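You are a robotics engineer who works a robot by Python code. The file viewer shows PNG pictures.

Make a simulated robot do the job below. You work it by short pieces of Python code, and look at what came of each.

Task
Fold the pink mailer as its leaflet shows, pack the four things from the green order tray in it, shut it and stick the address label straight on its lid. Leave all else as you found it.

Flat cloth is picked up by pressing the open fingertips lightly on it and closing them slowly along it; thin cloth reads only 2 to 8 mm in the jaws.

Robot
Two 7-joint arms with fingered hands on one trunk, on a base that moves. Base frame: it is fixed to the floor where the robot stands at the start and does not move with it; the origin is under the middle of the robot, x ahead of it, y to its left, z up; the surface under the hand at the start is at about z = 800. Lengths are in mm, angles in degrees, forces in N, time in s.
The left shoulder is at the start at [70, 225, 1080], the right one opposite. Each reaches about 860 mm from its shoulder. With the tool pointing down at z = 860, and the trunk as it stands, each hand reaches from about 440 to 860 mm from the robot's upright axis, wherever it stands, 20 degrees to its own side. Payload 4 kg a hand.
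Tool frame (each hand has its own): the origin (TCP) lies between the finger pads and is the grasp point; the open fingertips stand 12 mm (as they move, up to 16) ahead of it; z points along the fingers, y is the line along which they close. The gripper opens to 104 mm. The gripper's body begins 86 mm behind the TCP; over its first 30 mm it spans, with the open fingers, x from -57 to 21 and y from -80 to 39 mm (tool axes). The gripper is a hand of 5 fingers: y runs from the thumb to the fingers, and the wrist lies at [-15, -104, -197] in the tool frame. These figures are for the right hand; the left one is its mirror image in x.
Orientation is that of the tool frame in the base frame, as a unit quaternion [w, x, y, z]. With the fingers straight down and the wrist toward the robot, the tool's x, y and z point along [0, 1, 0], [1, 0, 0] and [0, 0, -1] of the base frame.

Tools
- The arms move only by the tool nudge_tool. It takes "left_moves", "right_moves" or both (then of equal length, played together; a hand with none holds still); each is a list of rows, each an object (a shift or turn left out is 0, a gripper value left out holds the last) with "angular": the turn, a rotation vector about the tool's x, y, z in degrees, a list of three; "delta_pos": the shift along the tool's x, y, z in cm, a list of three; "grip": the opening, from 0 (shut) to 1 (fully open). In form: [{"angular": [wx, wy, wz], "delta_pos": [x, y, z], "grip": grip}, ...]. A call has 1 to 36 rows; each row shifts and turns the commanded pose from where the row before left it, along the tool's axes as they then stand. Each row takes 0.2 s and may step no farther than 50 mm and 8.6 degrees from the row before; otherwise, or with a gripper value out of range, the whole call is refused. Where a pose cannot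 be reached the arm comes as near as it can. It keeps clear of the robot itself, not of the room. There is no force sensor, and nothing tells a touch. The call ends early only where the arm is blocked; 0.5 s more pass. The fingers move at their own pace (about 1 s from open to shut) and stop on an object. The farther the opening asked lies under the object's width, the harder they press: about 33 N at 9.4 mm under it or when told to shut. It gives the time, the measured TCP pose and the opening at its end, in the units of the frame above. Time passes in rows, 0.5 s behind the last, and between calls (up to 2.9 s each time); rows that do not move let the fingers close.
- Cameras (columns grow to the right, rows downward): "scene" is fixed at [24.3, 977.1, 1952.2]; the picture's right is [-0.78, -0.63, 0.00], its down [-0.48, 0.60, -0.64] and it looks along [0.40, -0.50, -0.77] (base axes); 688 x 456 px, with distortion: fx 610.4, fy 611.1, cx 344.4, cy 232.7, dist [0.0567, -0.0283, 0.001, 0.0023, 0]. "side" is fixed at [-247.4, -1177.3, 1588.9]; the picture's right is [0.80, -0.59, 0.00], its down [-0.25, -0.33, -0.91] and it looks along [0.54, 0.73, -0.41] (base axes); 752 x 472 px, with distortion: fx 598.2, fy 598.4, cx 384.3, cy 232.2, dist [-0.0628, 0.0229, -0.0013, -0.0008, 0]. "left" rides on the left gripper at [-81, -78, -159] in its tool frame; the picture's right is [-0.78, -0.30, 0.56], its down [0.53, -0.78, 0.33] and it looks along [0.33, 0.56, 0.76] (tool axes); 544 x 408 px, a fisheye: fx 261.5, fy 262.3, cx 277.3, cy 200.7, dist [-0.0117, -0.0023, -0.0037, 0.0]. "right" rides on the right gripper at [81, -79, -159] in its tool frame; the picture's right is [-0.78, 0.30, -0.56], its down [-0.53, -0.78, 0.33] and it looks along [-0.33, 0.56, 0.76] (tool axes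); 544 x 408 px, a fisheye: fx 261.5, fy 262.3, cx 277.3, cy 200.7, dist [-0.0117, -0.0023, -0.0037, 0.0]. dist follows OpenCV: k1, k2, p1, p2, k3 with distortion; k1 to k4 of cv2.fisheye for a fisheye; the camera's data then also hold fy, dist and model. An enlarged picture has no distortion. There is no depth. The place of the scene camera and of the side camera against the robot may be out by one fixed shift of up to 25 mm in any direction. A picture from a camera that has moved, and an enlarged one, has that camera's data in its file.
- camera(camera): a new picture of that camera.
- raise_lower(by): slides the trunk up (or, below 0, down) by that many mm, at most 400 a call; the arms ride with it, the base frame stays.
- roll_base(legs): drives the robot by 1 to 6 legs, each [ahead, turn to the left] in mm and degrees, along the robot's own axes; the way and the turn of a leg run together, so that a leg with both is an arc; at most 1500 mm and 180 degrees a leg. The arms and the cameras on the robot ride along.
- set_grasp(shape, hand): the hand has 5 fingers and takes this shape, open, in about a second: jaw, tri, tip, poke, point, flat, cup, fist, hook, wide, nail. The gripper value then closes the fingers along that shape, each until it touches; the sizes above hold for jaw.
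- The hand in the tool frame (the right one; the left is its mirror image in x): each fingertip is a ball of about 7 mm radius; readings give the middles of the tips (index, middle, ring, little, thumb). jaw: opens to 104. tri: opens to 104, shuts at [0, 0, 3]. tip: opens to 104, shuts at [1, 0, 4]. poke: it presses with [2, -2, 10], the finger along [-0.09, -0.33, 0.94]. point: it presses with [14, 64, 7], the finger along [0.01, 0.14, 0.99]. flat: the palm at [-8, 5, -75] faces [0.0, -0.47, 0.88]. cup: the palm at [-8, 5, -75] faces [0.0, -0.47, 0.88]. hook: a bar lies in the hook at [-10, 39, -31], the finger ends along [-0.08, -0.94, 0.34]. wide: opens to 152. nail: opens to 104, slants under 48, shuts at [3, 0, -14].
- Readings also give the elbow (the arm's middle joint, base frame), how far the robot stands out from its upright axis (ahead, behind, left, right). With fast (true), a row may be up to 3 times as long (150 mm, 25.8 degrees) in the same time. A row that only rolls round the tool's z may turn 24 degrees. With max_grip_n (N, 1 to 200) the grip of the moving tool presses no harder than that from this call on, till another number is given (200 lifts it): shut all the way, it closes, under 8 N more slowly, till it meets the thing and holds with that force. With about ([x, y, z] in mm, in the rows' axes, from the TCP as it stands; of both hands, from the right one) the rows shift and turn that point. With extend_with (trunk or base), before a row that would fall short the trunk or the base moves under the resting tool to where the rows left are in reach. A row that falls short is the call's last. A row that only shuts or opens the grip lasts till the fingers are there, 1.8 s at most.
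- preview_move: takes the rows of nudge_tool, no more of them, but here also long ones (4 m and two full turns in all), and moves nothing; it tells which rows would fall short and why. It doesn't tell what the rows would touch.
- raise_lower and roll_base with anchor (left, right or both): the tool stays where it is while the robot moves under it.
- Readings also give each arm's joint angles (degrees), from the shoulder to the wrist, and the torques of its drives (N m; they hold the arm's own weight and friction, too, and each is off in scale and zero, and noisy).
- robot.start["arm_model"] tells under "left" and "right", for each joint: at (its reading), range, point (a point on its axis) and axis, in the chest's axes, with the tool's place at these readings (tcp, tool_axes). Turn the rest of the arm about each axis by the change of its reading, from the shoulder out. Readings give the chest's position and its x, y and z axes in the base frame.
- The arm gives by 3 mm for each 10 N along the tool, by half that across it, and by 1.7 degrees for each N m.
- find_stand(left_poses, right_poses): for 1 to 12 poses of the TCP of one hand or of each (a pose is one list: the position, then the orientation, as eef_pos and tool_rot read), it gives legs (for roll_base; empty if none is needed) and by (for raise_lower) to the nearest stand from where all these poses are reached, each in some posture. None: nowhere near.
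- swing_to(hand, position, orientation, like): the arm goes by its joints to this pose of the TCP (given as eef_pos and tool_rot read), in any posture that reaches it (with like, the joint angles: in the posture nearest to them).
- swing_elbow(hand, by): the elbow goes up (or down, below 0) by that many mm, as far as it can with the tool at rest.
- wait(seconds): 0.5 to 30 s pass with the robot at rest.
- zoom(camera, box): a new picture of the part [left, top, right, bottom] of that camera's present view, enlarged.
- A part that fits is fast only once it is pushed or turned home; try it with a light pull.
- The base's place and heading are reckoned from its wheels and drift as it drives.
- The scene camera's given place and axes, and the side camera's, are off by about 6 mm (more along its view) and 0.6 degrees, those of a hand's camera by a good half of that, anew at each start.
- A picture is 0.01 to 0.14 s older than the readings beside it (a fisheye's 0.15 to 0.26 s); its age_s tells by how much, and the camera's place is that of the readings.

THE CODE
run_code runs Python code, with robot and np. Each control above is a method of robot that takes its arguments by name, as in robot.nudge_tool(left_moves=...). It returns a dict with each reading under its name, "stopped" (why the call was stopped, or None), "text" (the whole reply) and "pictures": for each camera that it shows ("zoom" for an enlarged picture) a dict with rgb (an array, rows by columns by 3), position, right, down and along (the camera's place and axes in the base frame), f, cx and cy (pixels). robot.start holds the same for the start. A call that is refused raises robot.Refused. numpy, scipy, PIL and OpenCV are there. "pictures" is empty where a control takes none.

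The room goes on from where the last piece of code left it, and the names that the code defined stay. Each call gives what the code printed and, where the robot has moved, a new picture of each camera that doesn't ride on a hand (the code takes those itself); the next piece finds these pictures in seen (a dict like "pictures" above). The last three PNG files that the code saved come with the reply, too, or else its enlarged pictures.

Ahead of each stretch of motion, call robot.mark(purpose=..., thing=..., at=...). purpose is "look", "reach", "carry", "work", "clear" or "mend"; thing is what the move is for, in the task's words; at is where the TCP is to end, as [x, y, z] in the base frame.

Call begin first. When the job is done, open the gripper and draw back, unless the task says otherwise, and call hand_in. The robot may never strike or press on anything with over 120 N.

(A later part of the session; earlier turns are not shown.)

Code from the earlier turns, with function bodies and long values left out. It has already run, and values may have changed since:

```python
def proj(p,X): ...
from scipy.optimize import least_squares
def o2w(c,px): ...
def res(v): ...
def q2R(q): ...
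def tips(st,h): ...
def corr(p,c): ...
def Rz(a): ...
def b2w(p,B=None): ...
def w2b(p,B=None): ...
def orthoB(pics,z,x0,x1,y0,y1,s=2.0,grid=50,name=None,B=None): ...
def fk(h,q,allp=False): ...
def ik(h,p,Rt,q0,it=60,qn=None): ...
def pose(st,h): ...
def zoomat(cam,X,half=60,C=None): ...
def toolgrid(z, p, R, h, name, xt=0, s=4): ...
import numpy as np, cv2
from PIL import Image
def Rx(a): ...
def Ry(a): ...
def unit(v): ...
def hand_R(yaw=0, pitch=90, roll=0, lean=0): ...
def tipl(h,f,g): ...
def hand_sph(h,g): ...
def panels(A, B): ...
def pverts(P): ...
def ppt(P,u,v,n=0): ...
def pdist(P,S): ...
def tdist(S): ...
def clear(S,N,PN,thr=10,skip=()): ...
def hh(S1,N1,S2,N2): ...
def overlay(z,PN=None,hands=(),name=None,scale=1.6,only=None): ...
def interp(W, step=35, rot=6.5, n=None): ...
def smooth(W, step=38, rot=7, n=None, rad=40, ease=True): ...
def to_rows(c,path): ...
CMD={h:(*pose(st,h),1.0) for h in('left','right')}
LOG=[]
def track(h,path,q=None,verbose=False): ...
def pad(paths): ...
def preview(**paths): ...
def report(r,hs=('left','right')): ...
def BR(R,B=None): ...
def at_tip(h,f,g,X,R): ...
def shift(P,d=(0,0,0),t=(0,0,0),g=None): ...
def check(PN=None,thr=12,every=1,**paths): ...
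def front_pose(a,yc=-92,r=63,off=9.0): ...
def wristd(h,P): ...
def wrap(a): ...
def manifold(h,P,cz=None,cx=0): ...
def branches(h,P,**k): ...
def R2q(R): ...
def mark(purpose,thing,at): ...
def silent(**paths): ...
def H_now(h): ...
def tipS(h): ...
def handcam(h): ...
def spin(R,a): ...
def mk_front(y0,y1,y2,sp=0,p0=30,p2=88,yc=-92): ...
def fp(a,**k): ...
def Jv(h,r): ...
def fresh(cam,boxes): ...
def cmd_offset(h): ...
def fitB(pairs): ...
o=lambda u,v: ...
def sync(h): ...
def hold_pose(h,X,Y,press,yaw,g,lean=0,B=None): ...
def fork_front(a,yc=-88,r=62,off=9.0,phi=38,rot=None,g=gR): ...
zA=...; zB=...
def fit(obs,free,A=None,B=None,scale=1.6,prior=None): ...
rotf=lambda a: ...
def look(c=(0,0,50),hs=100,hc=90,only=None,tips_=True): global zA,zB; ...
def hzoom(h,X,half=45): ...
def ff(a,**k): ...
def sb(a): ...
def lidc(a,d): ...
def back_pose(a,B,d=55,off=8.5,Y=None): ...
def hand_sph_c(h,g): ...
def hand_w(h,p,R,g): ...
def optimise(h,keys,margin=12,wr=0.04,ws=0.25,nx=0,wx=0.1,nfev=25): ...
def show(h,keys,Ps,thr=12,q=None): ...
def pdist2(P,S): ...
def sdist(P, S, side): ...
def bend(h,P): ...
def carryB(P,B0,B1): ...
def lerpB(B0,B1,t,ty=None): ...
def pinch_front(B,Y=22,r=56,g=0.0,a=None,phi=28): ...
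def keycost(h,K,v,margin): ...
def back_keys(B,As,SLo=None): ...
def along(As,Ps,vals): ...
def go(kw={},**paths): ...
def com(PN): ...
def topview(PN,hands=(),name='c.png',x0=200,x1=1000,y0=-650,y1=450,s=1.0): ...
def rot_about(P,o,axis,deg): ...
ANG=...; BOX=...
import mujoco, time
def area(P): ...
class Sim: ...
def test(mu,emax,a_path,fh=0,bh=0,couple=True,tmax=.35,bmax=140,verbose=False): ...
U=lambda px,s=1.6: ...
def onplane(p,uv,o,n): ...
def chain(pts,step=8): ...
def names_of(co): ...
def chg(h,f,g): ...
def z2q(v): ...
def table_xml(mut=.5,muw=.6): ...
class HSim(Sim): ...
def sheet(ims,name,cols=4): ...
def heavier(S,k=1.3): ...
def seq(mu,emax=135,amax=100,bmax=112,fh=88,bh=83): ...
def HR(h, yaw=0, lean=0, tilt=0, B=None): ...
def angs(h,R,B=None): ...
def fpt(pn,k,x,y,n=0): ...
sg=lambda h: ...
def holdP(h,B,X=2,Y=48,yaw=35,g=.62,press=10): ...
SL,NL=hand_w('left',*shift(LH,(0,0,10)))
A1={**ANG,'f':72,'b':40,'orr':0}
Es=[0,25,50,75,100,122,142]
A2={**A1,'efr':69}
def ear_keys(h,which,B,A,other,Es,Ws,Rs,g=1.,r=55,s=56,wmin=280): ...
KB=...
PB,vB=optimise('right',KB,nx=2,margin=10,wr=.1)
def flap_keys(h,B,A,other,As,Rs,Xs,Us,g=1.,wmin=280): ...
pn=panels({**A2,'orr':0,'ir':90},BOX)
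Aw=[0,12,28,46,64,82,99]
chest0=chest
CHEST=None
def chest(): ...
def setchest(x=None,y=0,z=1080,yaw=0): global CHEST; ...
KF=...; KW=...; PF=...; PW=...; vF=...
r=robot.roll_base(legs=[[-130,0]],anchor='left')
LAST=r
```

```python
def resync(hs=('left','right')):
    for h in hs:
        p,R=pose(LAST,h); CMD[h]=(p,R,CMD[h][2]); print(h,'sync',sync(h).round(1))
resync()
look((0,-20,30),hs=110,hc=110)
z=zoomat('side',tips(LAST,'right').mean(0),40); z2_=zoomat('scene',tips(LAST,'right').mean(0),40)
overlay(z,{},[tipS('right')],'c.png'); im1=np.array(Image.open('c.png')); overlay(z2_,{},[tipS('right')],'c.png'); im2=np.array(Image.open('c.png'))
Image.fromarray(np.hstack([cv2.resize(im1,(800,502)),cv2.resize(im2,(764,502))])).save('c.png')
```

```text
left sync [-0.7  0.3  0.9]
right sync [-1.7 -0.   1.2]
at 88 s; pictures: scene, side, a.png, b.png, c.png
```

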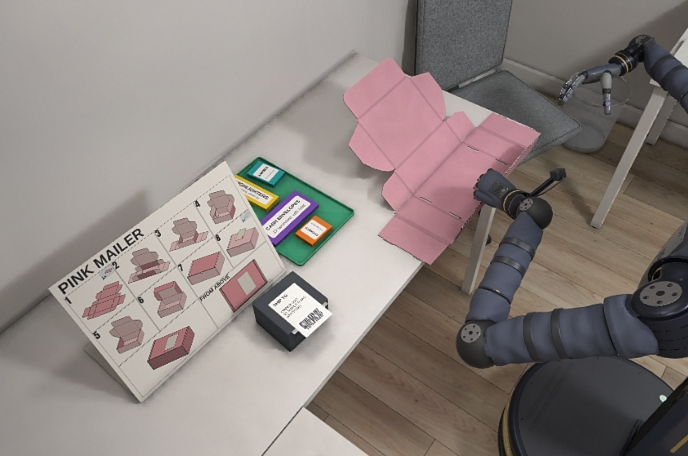

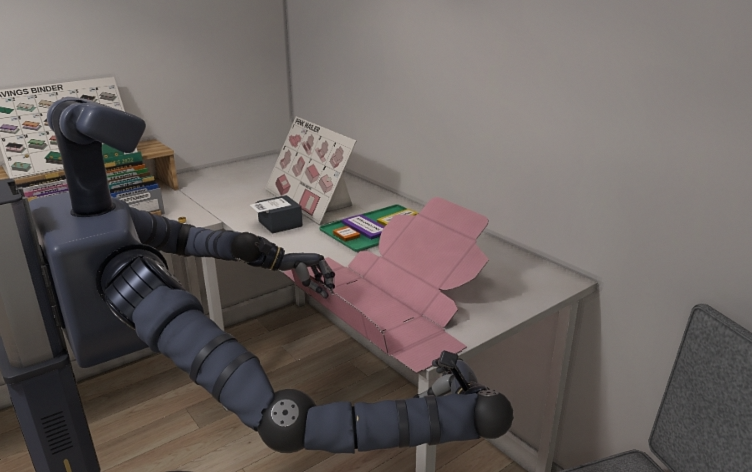

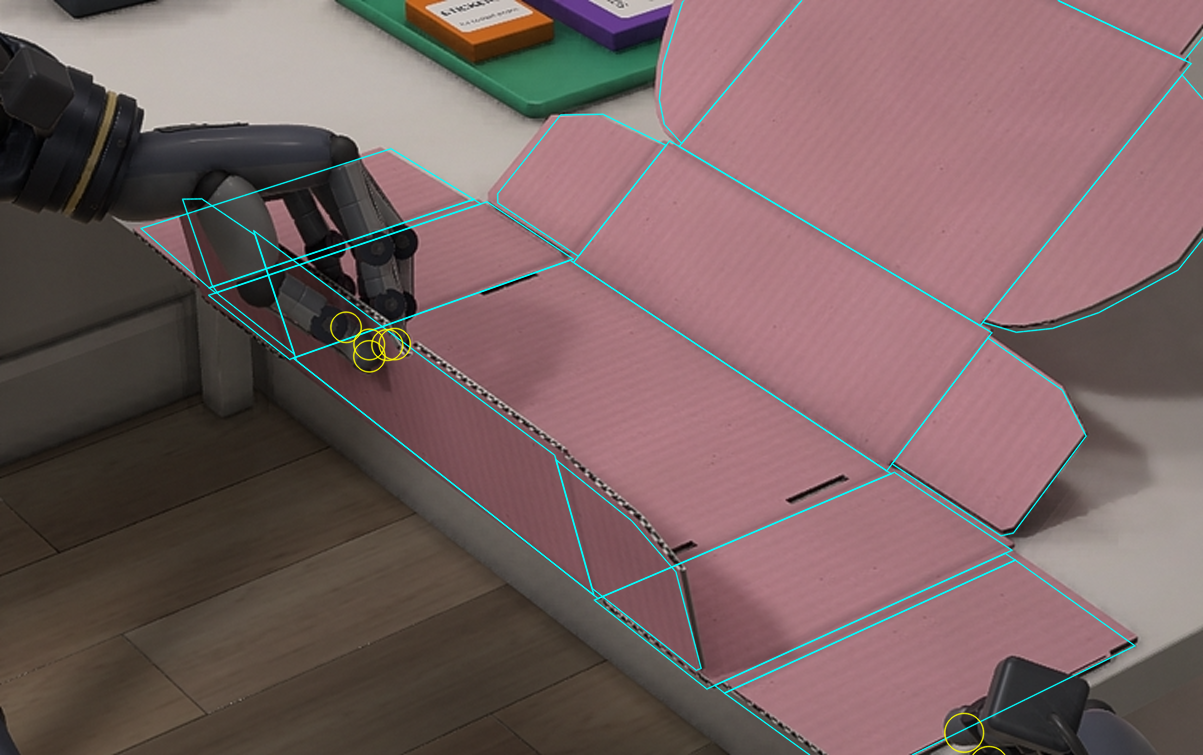

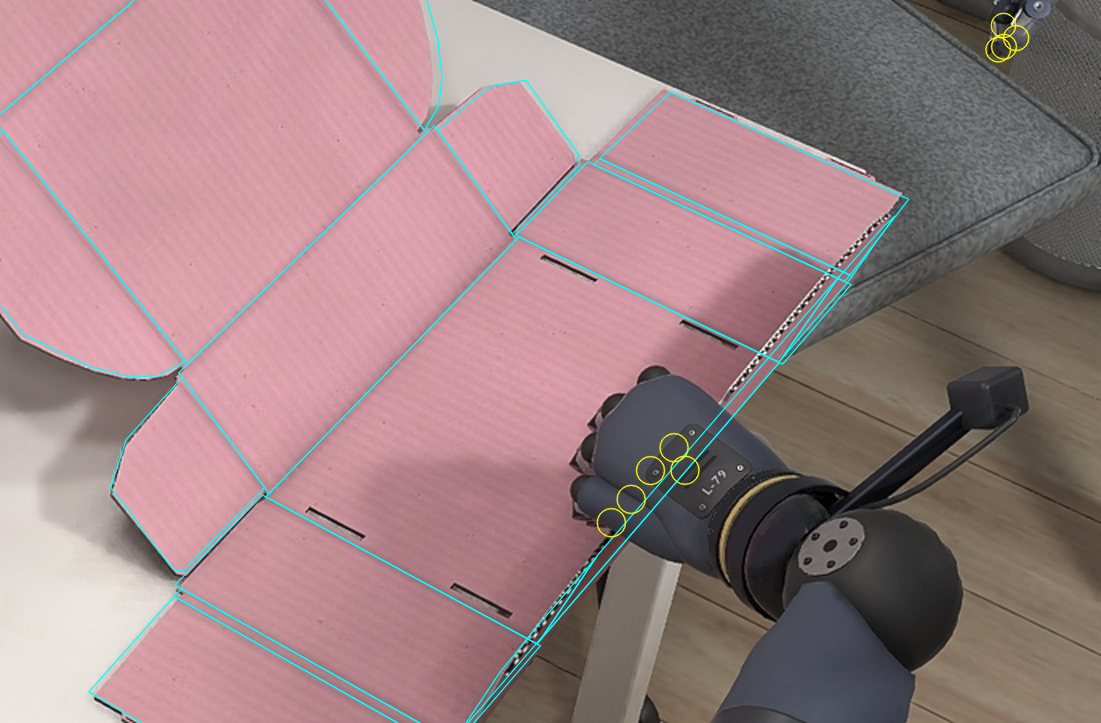

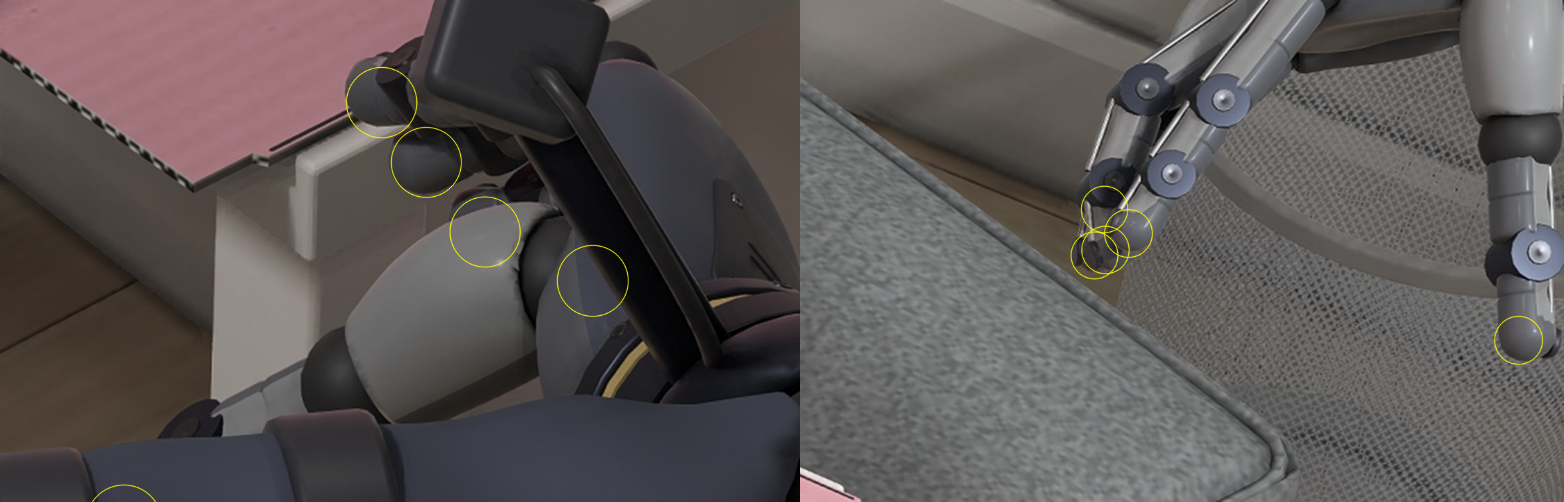

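```python
def pinkmask(rgb):
    a=cv2.GaussianBlur(np.asarray(rgb,np.float32),(0,0),.8); r,g,b=a[...,0],a[...,1],a[...,2]
    return ((r-g)/(r+1)>.15)&((b-g)/(r+1)>-.005)&(r>b*1.08)&(r>45)
def contour_pts(z,step=4):
    m=pinkmask(z['rgb']).astype(np.uint8); m=cv2.morphologyEx(m,cv2.MORPH_OPEN,np.ones((3,3),np.uint8)); cs,_=cv2.findContours(m,cv2.RETR_LIST,cv2.CHAIN_APPROX_NONE)
    P=np.vstack([c[::step,0] for c in cs if len(c)>80]).astype(float); h,w=m.shape; return P[(P[:,0]>1)&(P[:,1]>1)&(P[:,0]<w-2)&(P[:,1]<h-2)]
def poly_sd(P,Q):
    A=Q; E=np.roll(Q,-1,0)-Q; D=P[:,None,:]-A[None]; t=np.clip((D*E).sum(-1)/((E*E).sum(-1)+1e-9),0,1); d=np.linalg.norm(D-t[...,None]*E,axis=-1).min(1)
    cr=E[None,:,0]*D[...,1]-E[None,:,1]*D[...,0]; ins=(cr>=0).all(1)|(cr<=0).all(1); return np.where(ins,-d,d)
def sil_sd(z,P,pn):
    out=[]
    for k,Pn in pn.items():
        V=pverts(Pn); nrm=Pn[1][:,2]; s=np.sign((np.array(z['position'])-V[0])@nrm); out.append(poly_sd(P,proj(z,V+1.25*s*nrm)))
    return np.min(out,0)
def sfit(zs,free,A=None,B=None,sig=(4,1.5,.8),verbose=True):
    A=dict(A or ANG); B=B or BOX; CPs=[contour_pts(z) for z in zs]; mm=[np.linalg.norm(B['c']-z['position'])/z['f'] for z in zs]
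    def unpack(v):
        a=dict(A); b=dict(c=B['c'].copy(),yaw=B['yaw'])
        for k,x in zip(free,v):
            if k in('x','y','z'): b['c']['xyz'.index(k)]=x
            elif k=='yaw': b['yaw']=x
            else: a[k]=x
        return a,b
    v0=np.array([dict(x=B['c'][0],y=B['c'][1],z=B['c'][2],yaw=B['yaw'],**A)[k] for k in free],float); v=v0.copy()
    def rs(v):
        pn=panels(*unpack(v)); return np.concatenate([(sil_sd(z,P,pn)+.5)*m for z,P,m in zip(zs,CPs,mm)])
    for s in sig:
        d=rs(v); keep=(d>-4*s)&(d<8*s)
        v=least_squares(lambda v:np.r_[rs(v)[keep],(v-v0)*.03],v,loss='cauchy',f_scale=s,diff_step=None,x_scale=1,max_nfev=12).x
    d=rs(v); a,b=unpack(v)
    if verbose: print({k:round(float(x),1) for k,x in zip(free,v)},'inl %.2f'%(abs(d)<1.5).mean(),'outside',int((d>3).sum()))
    return a,b
def see(free='x y yaw f b lid',c=(40,0,50),hs=125,hc=125,sig=(6,3,1.5,.8),A=None,B=None,tips_=True,only=None):
    global zA,zB,ANG,BOX
    if A: ANG={**ANG,**A}
    if B: BOX=B
    zA=zoomat('side',b2w(c),hs); zB=zoomat('scene',b2w(c),hc)
    if free: ANG,BOX=sfit([zA,zB],free.split(),sig=sig)
    T=[tipS('left'),tipS('right')] if tips_ else []; pn=panels(ANG,BOX); overlay(zA,pn,T,'a.png',only=only); overlay(zB,pn,T,'b.png',only=only)
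t0=time.time(); see(); print(time.time()-t0)
```

```text
{'x': 477.3, 'y': -94.0, 'yaw': 1.5, 'f': 70.6, 'b': 38.9, 'lid': -1.6} inl 0.56 outside 26
6.300269365310669
at 88 s; pictures: a.png, b.png
```

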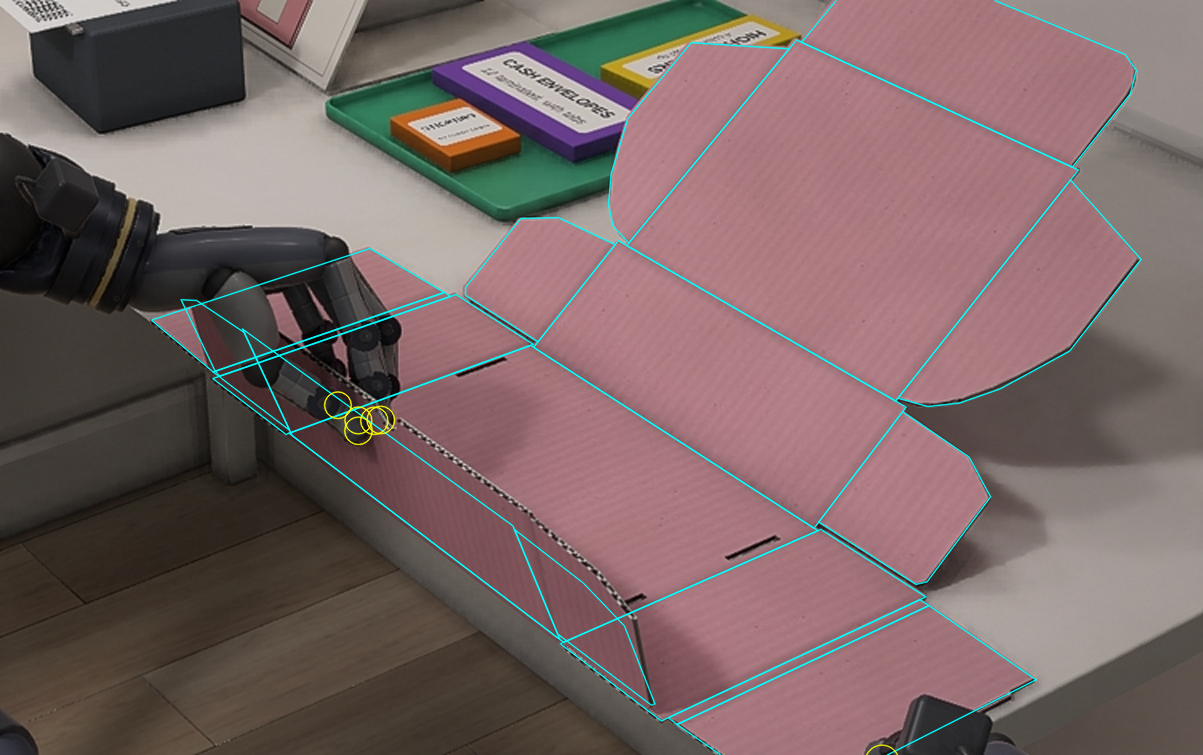

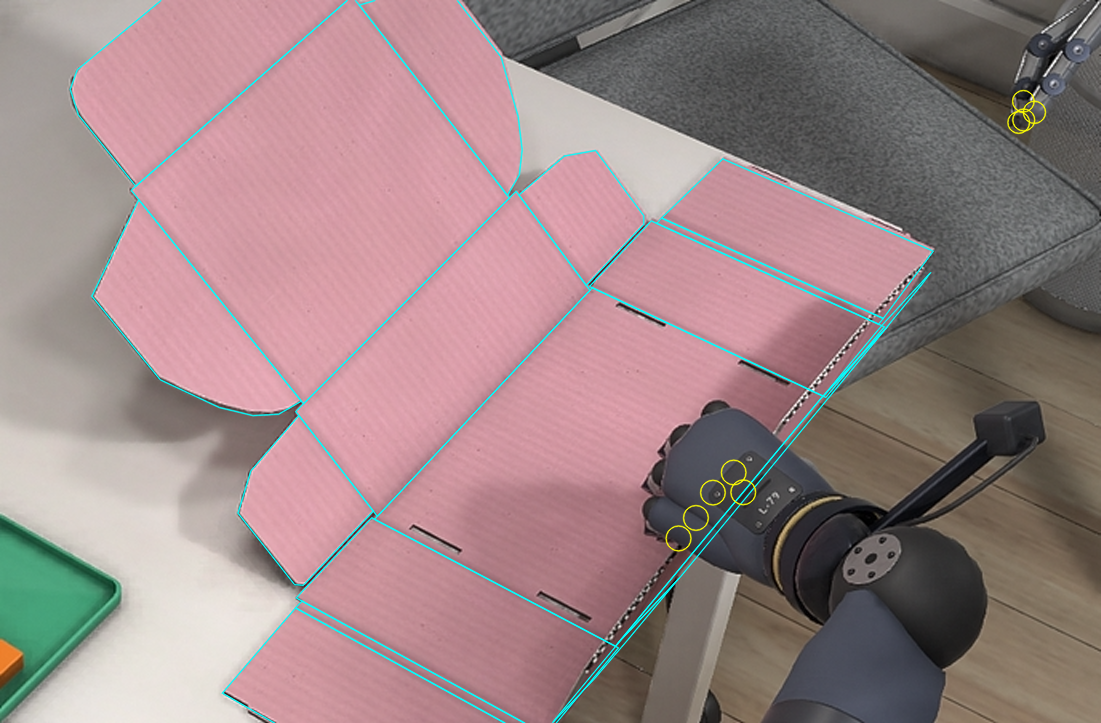

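```python
ANG['f']=77; A1={**ANG,'f':72,'b':40,'orr':0}; A2={**A1,'efr':69}
LH=holdP('left',BOX,X=6,Y=48); SL,NL=hand_w('left',*shift(LH,(0,0,10)))
KF=ear_keys('right','f',BOX,A1,SL,Es,[74,88,85,78,70,64,58],[(-12,45,22),(-4,45,15),(4,45,12),(14,42,10),(24,38,10),(34,33,10),(42,28,10)])
PF,vF=optimise('right',KF,nx=2,margin=10,wr=.1); show('right',KF,PF); print([angs('right',P[1]).tolist() for P in PF],vF[:,3:].round().tolist())
KB=ear_keys('right','b',BOX,A2,SL,Es,[41,58,55,47,38,31,25],[(-14,52,-33),(-12,52,-22),(-10,50,-15),(-5,48,-10),(3,44,-5),(10,42,0),(18,37,4)],r=58)
PB,vB=optimise('right',KB,nx=2,margin=10,wr=.1); show('right',KB,PB); print([angs('right',P[1]).tolist() for P in PB],vB[:,3:].round().tolist())
KW=flap_keys('right',BOX,{**A2,'ebr':69},SL,Aw,[(-25,84,5),(-24,82,6),(-18,76,8),(-10,68,10),(-2,60,12),(6,52,14),(14,45,14)],[-64,-64,-60,-55,-50,-45,-42],[148,147,145,142,139,136,134])
PW,vW=optimise('right',KW,margin=10,wr=.1); show('right',KW,PW); print([angs('right',P[1]).tolist() for P in PW])
for P in (PF[0],PB[0],PB[-1],PW[0],PW[2]): print(branches('right',P))
```

```text
(0, 74) [ 324 -270  830] 308 ['efr:ixT 0'] 215(ixT-o) [-47  84  12 130 140  20 -28] 
(25, 88) [ 359 -274  841] 353 ['efr:ixT 0'] 207(ixT-o) [-43  99  12 120 122   9   6] 
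(50, 85) [ 377 -269  847] 385 ['efr:ixT 0'] 188(ixT-o) [-65  99  41 113 155  -5 -27] IKERR
(75, 78) [ 385 -257  855] 401 ['efr:ixT 0'] 167(ixT-o) [-64 105  41 110 147 -13 -20] 
(100, 70) [ 383 -240  861] 398 ['efr:ixT 0'] 147(ixT-o) [-61 108  39 110 142 -14 -19] 
(122, 64) [ 375 -225  861] 387 ['efr:ixT 0'] 134(ixT-o) [-57 111  36 113 135 -14 -19] 
(142, 58) [ 362 -214  857] 371 ['efr:ixT 0'] 123(ix-o) [-54 113  33 116 128 -11 -18] 
[[-15, 44, 22], [-7, 43, 15], [0, 42, 12], [8, 38, 11], [16, 32, 12], [24, 25, 13], [30, 19, 14]] [[-0.0, 0.0], [-1.0, 0.0], [-1.0, 1.0], [-1.0, 1.0], [-1.0, 1.0], [-2.0, 1.0], [-2.0, 2.0]]
(0, 41) [ 567 -268  868] 599 ['ebr:ixT -4', 'table:rgT 9'] 171(thT-o) [ 66  37 -44  49  89 -74  44] 
(25, 58) [ 527 -267  885] 539 ['ebr:ixT -1'] 174(thT-o) [ 56  48 -41  72  90 -66  47] 
(50, 55) [ 509 -256  889] 510 ['efr:thT 11', 'ebr:ixT 0'] 169(thT-o) [ 52  51 -40  82  88 -61  46] 
(75, 47) [ 507 -240  892] 506 ['efr:thT 10', 'ebr:ixT 0'] 160(thT-o) [ 53  50 -40  83  88 -60  40] 
(100, 38) [ 516 -223  889] 521 ['ebr:ixT 0'] 140(ixT-o) [ 55  46 -41  78  88 -62  28] 
(122, 31) [ 529 -209  878] 539 ['ebr:ixT 0'] 122(ixT-o) [ 56  41 -40  73  90 -62  15] 
(142, 25) [ 544 -199  861] 561 ['ebr:mdT -2'] 111(ixT-o) [ 58  36 -41  65  91 -63   1] 
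[[-15, 52, -33], [-13, 52, -22], [-11, 50, -15], [-5, 48, -10], [3, 44, -5], [10, 41, 0], [17, 36, 4]] [[11.0, 7.0], [7.0, 5.0], [5.0, 3.0], [3.0, 2.0], [3.0, 2.0], [2.0, 1.0], [2.0, 1.0]]
0 [ 368 -344  787] 455 ['ir:ix -2', 'table:mdT 8'] 287(thT-o) [-15  28  18  97 120 -36  -2] 
12 [ 368 -341  825] 425 ['ir:ixT 0', 'table:rgT 9'] 265(thT-o) [-16  30  21 104 108 -36  10] 
28 [ 370 -330  861] 400 ['ir:ixT 0'] 243(thT-o) [-15  37  21 110  99 -37  21] 
46 [ 372 -308  892] 380 ['ir:ixT 0'] 217(thT-o) [-11  45  19 115  91 -41  28] 
64 [ 376 -278  913] 368 ['ir:ixT 0'] 191(thT-o) [ -5  50  14 117  86 -44  30] 
82 [ 381 -246  920] 365 ['ir:ixT 0'] 163(ixT-o) [  4  52   5 118  84 -47  28] 
99 [ 384 -214  918] 369 ['ir:ixT 0'] 130(ixT-o) [ 14  53  -4 117  83 -52  25] 
[[-31, 88, 1], [-30, 84, 3], [-26, 76, 6], [-19, 67, 9], [-11, 58, 13], [-3, 51, 16], [6, 44, 16]]
neg m47 q[-19  25  21 130  60 -48  17] el[-139 -373  794] ; pos m34 q[ -28   49   13  130 -130   26 -138] el[-145 -480  884]
neg m51 q[ 77  42 -73  49 112 -64  42] el[ 191 -432 1026] ; pos m36 q[  64   35  -38   49  -95   76 -136] el[ 194 -406  974]
neg m59 q[ 66  42 -60  65 105 -55  -1] el[ 177 -433  986] ; pos m19 q[ 101   40 -128   65  -10   35  150] el[ 198 -427 1119]
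neg m58 q[  36   78  -87   97 -106  -46  -97] el[ -10 -545 1008] ; pos m72 q[  6  75 -51  97  65  39  87] el[ -39 -541  982]
neg m55 q[  53   89  -90  110 -109  -27 -100] el[ -43 -556 1064] ; pos m59 q[ -2  88 -35 110  69  26  81] el[ -47 -556 1059]
at 88 s; pictures: none, as the robot has not moved
```

```python
def bs(P,d,g=None,B=None): return shift(P,BR(np.eye(3),B)@np.array(d,float),g=g)
def newsim(P0=None,B=None,mx=None,ang=None,**k):
    S=HSim(P0 or dict(CMD),B or BOX,**k); heavier(S); S.set(mx or MX,ang if ang is not None else {a:v for a,v in ANG.items() if abs(v)>1}); return S
MX=dict(f=141,b=112)
L0=CMD['left']
L1=smooth([L0,shift(L0,t=(0,0,-14),g=.3),bs(shift(L0,t=(0,0,-40),g=.5),(22,0,6)),bs(LH,(-8,0,85)),shift(LH,(0,0,22))],step=34,rot=6,rad=25)+[shift(LH,(0,0,9)),LH,LH]
Fpre=bs(PF[0],(-13,-2,-2))
R1=smooth([CMD['right'],bs(Fpre,(-6,-70,8)),Fpre],n=len(L1),rad=45)
R2=along(Es,PF,[0,12,26,41,56,71,86,100,113,125,135,142,142])
Fb=along(Es,PF,[128,108,86])
Bpre=shift(PB[0],t=(0,-4,-42)); 
R3=Fb+smooth([Fb[-1],bs(Fb[-1],(18,-30,14)),bs(Bpre,(-50,-6,18)),Bpre,bs(PB[0],(2,0,-2))],step=40,rot=7,rad=30)
R4=along(Es,PB,[8,20,34,50,66,82,98,112,125,135,142,142])
Bb=along(Es,PB,[128,108,86,66])
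Wpre=shift(bs(PW[0],(0,0,-4)),t=(0,0,-34))
R5=Bb+smooth([Bb[-1],bs(Bb[-1],(-25,-45,14)),bs(Wpre,(15,-14,55)),bs(Wpre,(0,-4,4)),bs(PW[0],(0,0,-4))],step=40,rot=7,rad=22)
R6=along(Aw,PW,[4,12,22,33,45,57,68,78,87,94,99,99])
R7=along(Aw,PW,[90,78,64,50,40])
print([len(x) for x in(L1,R1,R2,R3,R4,R5,R6,R7)])
def rehearse(segs,ims=None,ks='f b efr ebr orr ir lid',no=(),views=((0,50),),**k):
    S=newsim(**k); S.run(.4); S.touch={}
    for nm,p in segs:
        S.run(**p); print(' ',nm,S.line(ks,no=no),{a:int(v) for a,v in zip(S.J,S.mx) if a in ks.split()[2:] and v>25})
        if ims is not None: ims+= [S.draw(*v,sc=.9) for v in views]
    return S
segs=[('1',dict(left=L1,right=R1)),('2',dict(right=R2)),('3',dict(right=R3)),('4',dict(right=R4)),('5',dict(right=R5)),('6',dict(right=R6)),('7',dict(right=R7))]
ims=[]; SM=rehearse(segs,ims); sheet(ims,'a.png',4)
print('mu .8'); rehearse(segs,no=('L.',),mu=.7,muf=1.,err={'right':(3,-3,3)});
```

```text
[16, 16, 13, 16, 12, 17, 12, 5]
  1 f 101 b 41 efr 0 ebr -0 orr 0 ir -0 lid -3 | B [528 -86   0] y-10.3 t[0 0] | L.thT>f 29.2 L.ixT>f 14.2 L.mdT>f 11.4 L.rgT>f 4.0 L.th>f 1.8 L.mdT>base 14.0 L.ixT>base 1.6 {}
  2 f 100 b 40 efr 29 ebr -0 orr -3 ir 1 lid -3 | B [527 -83   2] y-11.4 t[ 0 -1] | L.th>f 5.7 L.thT>f 1.1 L.ixT>base 10.0 L.mdT>base 14.3 R.ixT>efr 2.1 R.mdT>efr 12.6 R.rgT>efr 10.4 {'efr': 30}
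  3 f 99 b 15 efr 25 ebr -3 orr -2 ir 0 lid -5 | B [530 -84   1] y-10.2 t[0 0] | L.th>f 5.6 L.ixT>base 9.2 L.mdT>base 10.9 R.rgT>efr 6.5 R.mdT>efr 6.5 R.mdT>ebr 0.2 R.rgT>ebr 9.3 {'efr': 30}
  4 f 99 b 42 efr 21 ebr -0 orr -1 ir 0 lid -3 | B [531 -84   1] y-10.3 t[0 0] | L.th>f 4.2 L.ixT>base 5.8 L.mdT>base 11.4 R.rgT>ebr 1.7 {'efr': 30}
  5 f 99 b 40 efr 17 ebr -0 orr -0 ir -0 lid -3 | B [531 -84   0] y-10.3 t[0 0] | L.th>f 3.5 L.ixT>base 4.2 L.mdT>base 12.8 {'efr': 30}
  6 f 99 b 40 efr 14 ebr -0 orr -0 ir -0 lid -3 | B [531 -84   0] y-10.3 t[0 0] | L.th>f 2.8 L.ixT>base 2.6 L.mdT>base 13.8 {'efr': 30}
  7 f 99 b 40 efr 13 ebr -0 orr -0 ir 0 lid -3 | B [531 -84   0] y-10.3 t[0 0] | L.th>f 1.8 L.ixT>base 1.8 L.mdT>base 14.0 {'efr': 30}
mu .8
  1 f 142 b 40 efr 0 ebr -0 orr 0 ir -0 lid -3 | B [519 -86   0] y-8.3 t[0 0] |  {}
  2 f 99 b 40 efr 42 ebr -0 orr -5 ir 2 lid -3 | B [525 -77   3] y-16.7 t[ 0 -1] | R.rgT>efr 23.3 R.mdT>efr 10.4 {'efr': 43}
  3 f 98 b 40 efr 36 ebr -0 orr -3 ir 1 lid -3 | B [528 -80   2] y-15.6 t[ 0 -1] | R.rgT>efr 5.6 R.mdT>efr 4.1 {'efr': 43}
  4 f 98 b 29 efr 33 ebr 144 orr -2 ir 1 lid -3 | B [529 -79   1] y-15.7 t[ 0 -1] | R.ix>ebr 0.6 R.ixT>ebr 1.7 R.mdT>ebr 2.7 R.rgT>ebr 3.0 {'efr': 43, 'ebr': 144}
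  5 f 98 b 40 efr 28 ebr 73 orr -1 ir 0 lid -3 | B [529 -80   1] y-15.7 t[0 0] | R.rgT>ebr 1.6 R.mdT>ebr 0.9 R.ixT>ebr 0.7 {'efr': 43, 'ebr': 144}
  6 f 97 b 40 efr 25 ebr 73 orr -1 ir 0 lid -3 | B [530 -80   1] y-15.8 t[0 0] |  {'efr': 43, 'ebr': 144}
  7 f 97 b 40 efr 24 ebr 73 orr -1 ir 0 lid -3 | B [530 -80   0] y-15.8 t[0 0] |  {'efr': 43, 'ebr': 144}
at 88 s; pictures: a.png
```

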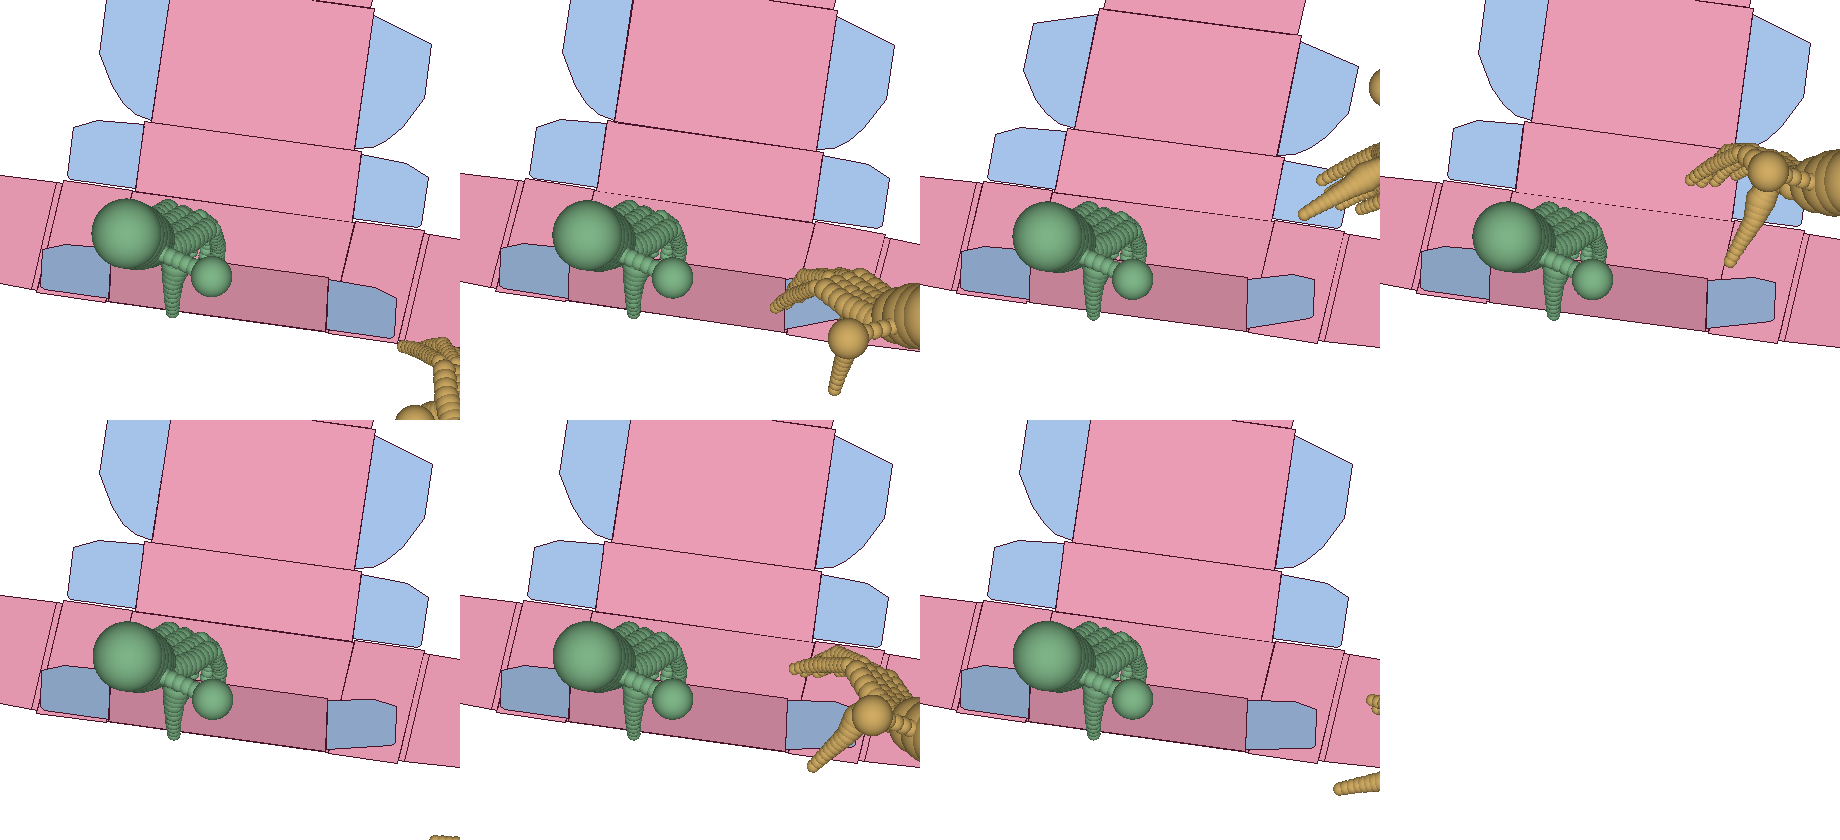

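```python
La=shift(L0,t=(0,0,-4),g=.28)
L1=[La]+smooth([La,bs(shift(L0,t=(0,0,-52),g=.45),(8,0,4)),bs(LH,(-6,0,104)),shift(LH,(0,0,22))],step=36,rot=6,rad=22)+[shift(LH,(0,0,9)),LH,LH]
R1=smooth([CMD['right'],bs(Fpre,(-6,-70,8)),Fpre],n=len(L1),rad=45)
print(len(L1),[clear(*hand_w('left',*P),panels(A1,BOX),14) for P in L1])
segs=[('1',dict(left=L1,right=R1)),('2',dict(right=R2)),('3',dict(right=R3)),('4',dict(right=R4)),('5',dict(right=R5)),('6',dict(right=R6)),('7',dict(right=R7))]
ims=[]; SM=rehearse(segs,ims); sheet(ims,'a.png',4)
for e in((3,-3,3),(-3,3,-3)):
    print('mu .7',e); rehearse(segs,no=('L.',),mu=.7,muf=1.,err={'right':e})
```

```text
17 [['f:thT 5'], ['f:thT 5'], ['f:thT 12'], ['f:thT 8'], ['f:thT 9'], [], [], [], [], [], [], [], [], ['base:thT 11', 'table:thT 14'], ['base:thT -2', 'table:thT 1'], ['base:rgT -7', 'table:thT -8'], ['base:rgT -7', 'table:thT -8']]
  1 f 71 b 40 efr -0 ebr -0 orr 0 ir -0 lid -3 | B [480 -93   0] y1.1 t[0 0] | L.thT>f 29.2 L.ixT>f 14.1 L.mdT>f 11.4 L.rgT>f 4.0 L.thT>base 9.5 L.mdT>base 9.5 {}
  2 f 59 b 40 efr 143 ebr -0 orr 0 ir -0 lid -3 | B [480 -93   0] y1.1 t[0 0] | L.thT>base 8.9 L.mdT>base 8.9 R.ixT>efr 1.5 {'efr': 143}
  3 f 72 b 32 efr 73 ebr -2 orr 0 ir -0 lid -2 | B [480 -90   0] y1.7 t[0 0] | L.thT>base 8.9 L.mdT>base 9.7 R.ixT>efr 1.0 R.mdT>ebr 16.8 {'efr': 143}
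  4 f 72 b 0 efr 73 ebr 117 orr 0 ir -0 lid 0 | B [479 -90   0] y1.7 t[0 0] | L.thT>base 8.7 L.mdT>base 9.8 R.mdT>ebr 25.2 R.ixT>ebr 27.9 {'efr': 143, 'ebr': 117}
  5 f 72 b 40 efr 73 ebr 59 orr 0 ir -0 lid -3 | B [479 -90   0] y1.7 t[0 0] | L.thT>base 8.8 L.mdT>base 9.1 R.ixT>ebr 25.2 R.mdT>ebr 9.4 {'efr': 143, 'ebr': 117}
  6 f 69 b 36 efr 94 ebr 95 orr 91 ir 11 lid -4 | B [479 -90   0] y1.7 t[0 0] | L.thT>base 8.9 L.mdT>base 8.9 R.ix>ir 0.5 R.ixT>ir 1.6 {'efr': 143, 'ebr': 117, 'orr': 91}
  7 f 72 b 40 efr 73 ebr 59 orr 43 ir -0 lid -3 | B [479 -90   0] y1.7 t[0 0] | L.thT>base 8.8 L.mdT>base 8.9 R.ixT>ir 1.6 {'efr': 143, 'ebr': 117, 'orr': 91}
mu .7 (3, -3, 3)
  1 f 71 b 40 efr -0 ebr -0 orr 0 ir -0 lid -3 | B [480 -93   0] y1.1 t[0 0] |  {}
  2 f 64 b 40 efr 141 ebr -0 orr 0 ir -0 lid -3 | B [480 -93   0] y1.1 t[0 0] | R.ixT>efr 1.1 {'efr': 142}
  3 f 72 b 35 efr 72 ebr -2 orr 0 ir -0 lid -4 | B [480 -92   0] y1.4 t[0 0] | R.ixT>efr 1.1 R.mdT>ebr 13.3 {'efr': 142}
  4 f 72 b 17 efr 72 ebr 124 orr 0 ir -0 lid -4 | B [480 -91   0] y1.3 t[0 0] | R.mdT>ebr 12.6 R.ixT>ebr 29.6 {'efr': 142, 'ebr': 123}
  5 f 72 b 39 efr 72 ebr 63 orr 0 ir 0 lid -4 | B [479 -92   0] y1.3 t[0 0] | R.ixT>ebr 26.1 {'efr': 142, 'ebr': 123}
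  6 f 68 b 37 efr 90 ebr 93 orr 89 ir 12 lid -3 | B [480 -91   0] y1.3 t[0 0] | R.ix>ir 0.4 R.ixT>ir 1.7 {'efr': 142, 'ebr': 123, 'orr': 88}
  7 f 72 b 40 efr 72 ebr 63 orr 43 ir -0 lid -3 | B [480 -91   0] y1.3 t[0 0] | R.ixT>ir 1.6 {'efr': 142, 'ebr': 123, 'orr': 88}
mu .7 (-3, 3, -3)
  1 f 71 b 40 efr -0 ebr -0 orr 0 ir -0 lid -3 | B [480 -93   0] y1.1 t[0 0] |  {}
  2 f 60 b 40 efr 148 ebr -0 orr 0 ir -0 lid -3 | B [480 -93   0] y1.1 t[0 0] | R.ixT>efr 2.4 {'efr': 149}
  3 f 72 b 25 efr 76 ebr -1 orr 0 ir -0 lid -1 | B [479 -90   0] y1.9 t[0 0] | R.ixT>efr 1.7 R.ixT>ebr 5.1 R.mdT>ebr 17.4 {'efr': 149}
  4 f 72 b 37 efr 76 ebr -0 orr 0 ir -0 lid -4 | B [479 -90   0] y1.8 t[0 0] | R.mdT>ebr 17.5 R.rgT>b 0.6 {'efr': 149}
  5 f 72 b 40 efr 76 ebr -0 orr 0 ir -0 lid -3 | B [479 -90   0] y1.8 t[0 0] |  {'efr': 149}
  6 f 69 b 40 efr 100 ebr -0 orr 94 ir 10 lid -3 | B [479 -90   0] y1.9 t[0 0] | R.ix>ir 0.4 R.ixT>ir 1.6 {'efr': 149, 'orr': 94}
  7 f 72 b 40 efr 76 ebr -0 orr 44 ir -0 lid -3 | B [479 -90   0] y1.8 t[0 0] | R.ixT>ir 1.5 {'efr': 149, 'orr': 94}
at 88 s; pictures: a.png
```

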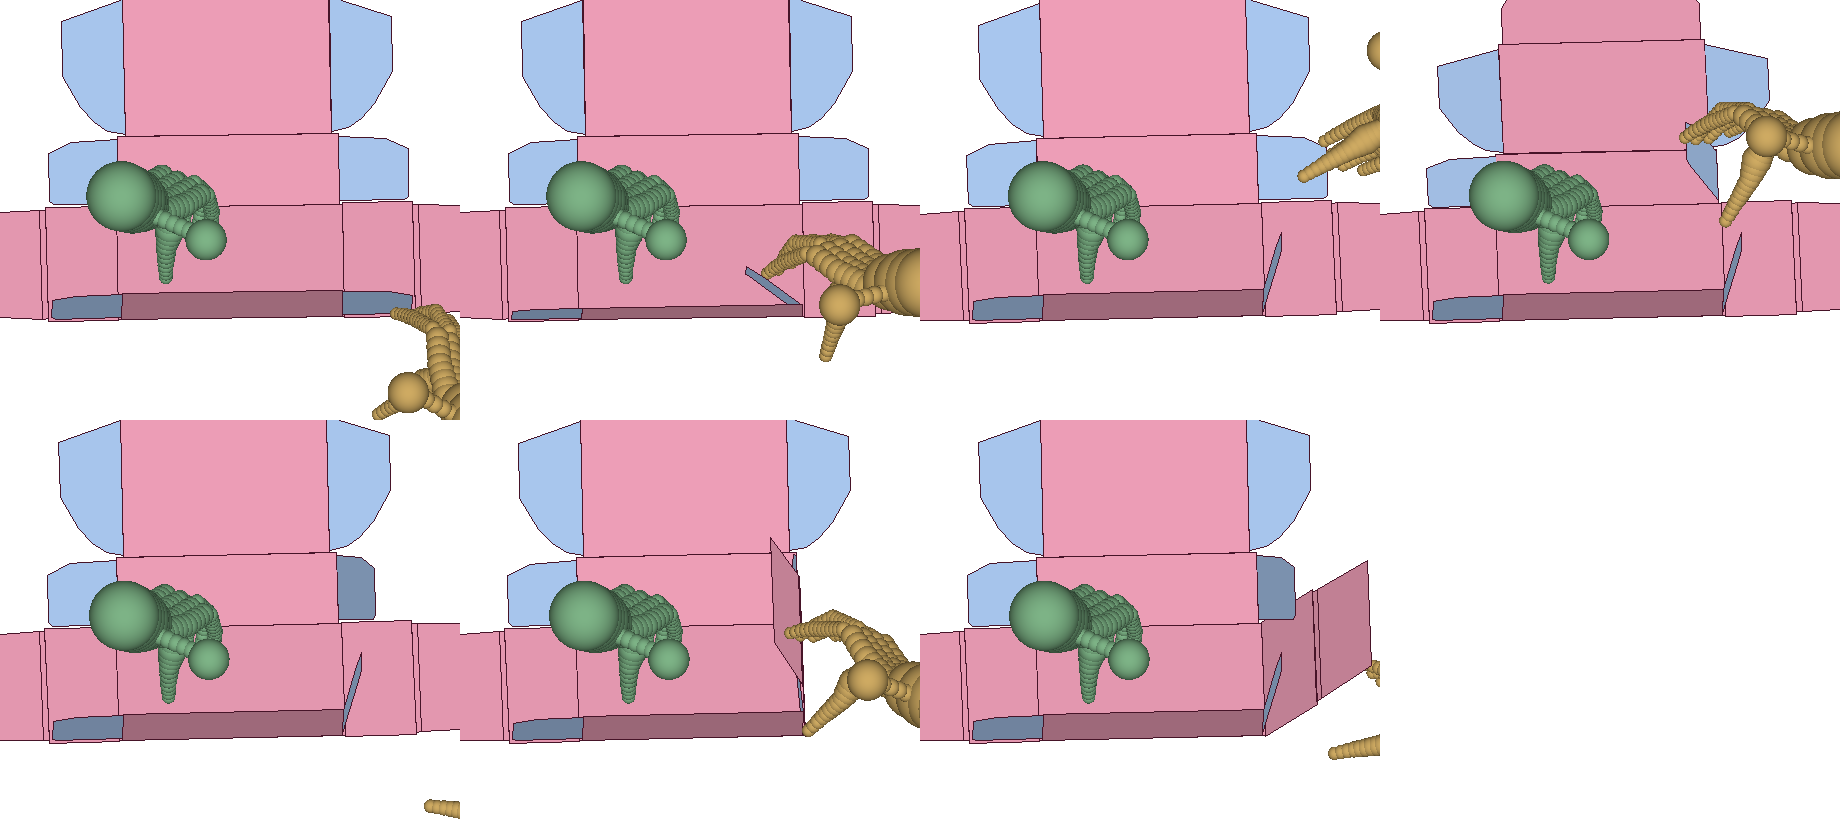

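```python
def back_ear(h,B,A,other,Ws,rs,ss,Rs,Es=Es):
    keys=[]; k='eb'+h[0]
    for e,w,R,r,s in zip(Es,Ws,Rs,rs,ss):
        pn=panels({**A,'b':w,k:e},B)
        keys.append(dict(name=(e,w),f='ix',ok=['ix','md','rg','lt'],g=1.,R=HR(h,*R,B=B),X=fpt(pn,k,81+r,sg(h)*(122.5+s),-8.6),pn=pn,touch=(k,),other=other,wmin=280,mt=9))
    Ps,v=optimise(h,keys,margin=10,wr=.12); return keys,Ps
KB,PB=back_ear('right',BOX,A2,SL,[41,56,54,47,41,35,30],[63,60,57,54,51,48,46],[62,60,58,57,56,55,54],[(-14,55,-36),(-12,52,-24),(-8,50,-15),(0,48,-10),(10,44,-5),(20,40,0),(30,34,4)])
show('right',KB,PB)
B0=bs(PB[0],(13,0,1)); Bpre=bs(B0,(2,-42,6))
R3=Fb+smooth([Fb[-1],bs(Fb[-1],(18,-32,14)),bs(Bpre,(-45,-16,26)),Bpre,B0],step=40,rot=7,rad=24)
print([clear(*hand_w('right',*P),panels(A2,BOX),10) for P in R3[3:]])
R4=along(Es,PB,[4,18,34,50,66,82,98,112,125,135,142,142])
for mu,e in((.5,(0,0,0)),(1.,(3,-3,3)),(.6,(-3,3,-3))):
    S=newsim(P0=dict(left=LH,right=R3[6]),mx={**MX,'efr':140},ang=dict(b=40),muf=mu,err={'right':e}); S.run(.4); S.run(right=R3[7:]); print(mu,e,S.line('b ebr',no=('L.',)))
    for P in R4: S.run(right=[P]); print('   ',S.line('b ebr',no=('L.',)))
```

```text
(0, 41) [ 568 -267  870] 599 ['ebr:ixT -5', 'table:rgT 9'] 168(thT-o) [ 67  36 -45  48  88 -75  49] 
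(25, 56) [ 528 -267  885] 547 ['ebr:ixT -2'] 172(thT-o) [ 59  47 -43  70  89 -69  49] 
(50, 54) [ 508 -258  887] 524 ['ebr:ixT 0'] 174(thT-o) [ 55  50 -41  77  90 -65  42] 
(75, 47) [ 504 -247  891] 537 ['ebr:ixT 0'] 158(ixT-o) [ 58  47 -41  73  94 -69  30] 
(100, 41) [ 509 -234  890] 565 ['efr:thT 10', 'ebr:ixT 0'] 136(ixT-o) [ 64  41 -44  63  95 -77  15] 
(122, 35) [ 522 -224  880] 591 ['efr:thT 10', 'ebr:ixT 0'] 118(ixT-o) [ 68  35 -47  53  97 -80  -3] 
(142, 30) [ 536 -214  864] 598 ['b:rgT 10', 'ebr:mdT -2'] 106(ixT-o) [ 69  32 -49  49  95 -78 -15] 
[['efr:ixT -7'], [], [], [], [], [], [], [], [], [], [], [], ['ebr:mdT 8'], ['ebr:ixT 6', 'table:rgT 10']]
0.5 (0, 0, 0) b 26 ebr 2 | B [477 -94  15] y1.1 t[ 4 -4] | R.ix>ebr 1.4
    b 30 ebr 13 | B [477 -94  14] y0.9 t[ 4 -4] | R.ix>ebr 2.4
    b 31 ebr 27 | B [477 -94  14] y0.9 t[ 4 -4] | R.ix>ebr 1.2
    b 32 ebr 38 | B [476 -94  14] y0.9 t[ 4 -4] | R.ix>ebr 1.0
    b 31 ebr 49 | B [476 -94  14] y0.9 t[ 4 -4] | R.ix>ebr 0.8 R.ixT>ebr 1.0
    b 30 ebr 63 | B [476 -94  14] y0.9 t[ 4 -4] | R.ixT>ebr 1.0
    b 29 ebr 77 | B [476 -94  14] y0.9 t[ 4 -4] | R.ixT>ebr 1.1
    b 27 ebr 94 | B [477 -94  14] y1.0 t[ 4 -4] | R.ixT>ebr 1.1
    b 25 ebr 108 | B [477 -94  15] y1.0 t[ 4 -4] | R.ixT>ebr 1.2
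    b 22 ebr 123 | B [477 -94  15] y1.1 t[ 4 -4] | R.ixT>ebr 1.2
    b 21 ebr 134 | B [477 -94  15] y1.1 t[ 4 -4] | R.ixT>ebr 1.2 R.mdT>ebr 0.8
    b 19 ebr 144 | B [477 -94  15] y1.2 t[ 4 -4] | R.mdT>ebr 2.4
    b 19 ebr 144 | B [477 -94  15] y1.1 t[ 4 -4] | R.mdT>ebr 2.4
1.0 (3, -3, 3) b 25 ebr -0 | B [477 -94  15] y1.2 t[ 4 -4] | 
    b 33 ebr 3 | B [475 -92  15] y-0.6 t[ 5 -4] | R.ixT>ebr 3.9 R.ix>ebr 4.4
    b 57 ebr 5 | B [474 -92  15] y-1.1 t[ 5 -3] | R.ix>ebr 9.7 R.ixT>ebr 3.8
    b 69 ebr 16 | B [476 -93  14] y-0.1 t[ 4 -4] | R.ix>ebr 2.1
    b 69 ebr 27 | B [476 -94  14] y0.0 t[ 4 -4] | R.ix>ebr 1.3
    b 63 ebr 45 | B [476 -94  14] y0.0 t[ 4 -3] | R.ix>ebr 1.2 R.ixT>ebr 1.9
    b 57 ebr 68 | B [476 -93  14] y0.0 t[ 4 -3] | R.ixT>ebr 1.5
    b 53 ebr 92 | B [476 -94  14] y0.1 t[ 4 -3] | R.ixT>ebr 1.7
    b 51 ebr 115 | B [476 -94  14] y0.1 t[ 4 -3] | R.ixT>ebr 1.8
    b 48 ebr 135 | B [476 -94  14] y0.3 t[ 4 -3] | R.ixT>ebr 2.0
    b 29 ebr 135 | B [476 -93  14] y0.2 t[ 4 -4] | R.mdT>ebr 3.6
    b 23 ebr 144 | B [477 -94  15] y0.5 t[ 4 -4] | R.mdT>ebr 2.1
    b 22 ebr 143 | B [477 -94  15] y0.5 t[ 4 -4] | R.mdT>ebr 2.6
0.6 (-3, 3, -3) b 27 ebr 3 | B [477 -94  15] y1.1 t[ 4 -4] | R.ix>ebr 1.3
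    b 34 ebr 12 | B [476 -94  14] y0.6 t[ 4 -4] | R.ix>ebr 6.0
    b 35 ebr 26 | B [476 -94  14] y0.7 t[ 4 -4] | R.ix>ebr 1.1
    b 38 ebr 37 | B [476 -94  14] y0.7 t[ 4 -4] | R.ix>ebr 1.2
    b 42 ebr 48 | B [476 -94  14] y0.8 t[ 4 -4] | R.ix>ebr 0.9 R.ixT>ebr 1.1
    b 41 ebr 63 | B [476 -94  14] y0.8 t[ 4 -4] | R.ixT>ebr 1.2
    b 39 ebr 80 | B [476 -94  14] y0.8 t[ 4 -4] | R.ixT>ebr 1.2
    b 37 ebr 98 | B [476 -94  14] y0.8 t[ 4 -4] | R.ixT>ebr 1.3
    b 32 ebr 114 | B [476 -94  14] y0.8 t[ 4 -4] | R.ixT>ebr 1.3
    b 27 ebr 129 | B [476 -94  14] y0.8 t[ 4 -4] | R.ixT>ebr 1.3
    b 22 ebr 141 | B [477 -94  15] y1.0 t[ 4 -4] | R.ixT>ebr 1.2 R.mdT>ebr 1.9
    b 18 ebr 147 | B [477 -94  15] y1.1 t[ 4 -4] | R.mdT>ebr 3.2
    b 18 ebr 147 | B [477 -94  15] y1.1 t[ 4 -4] | R.mdT>ebr 3.0
at 88 s; pictures: none, as the robot has not moved
```

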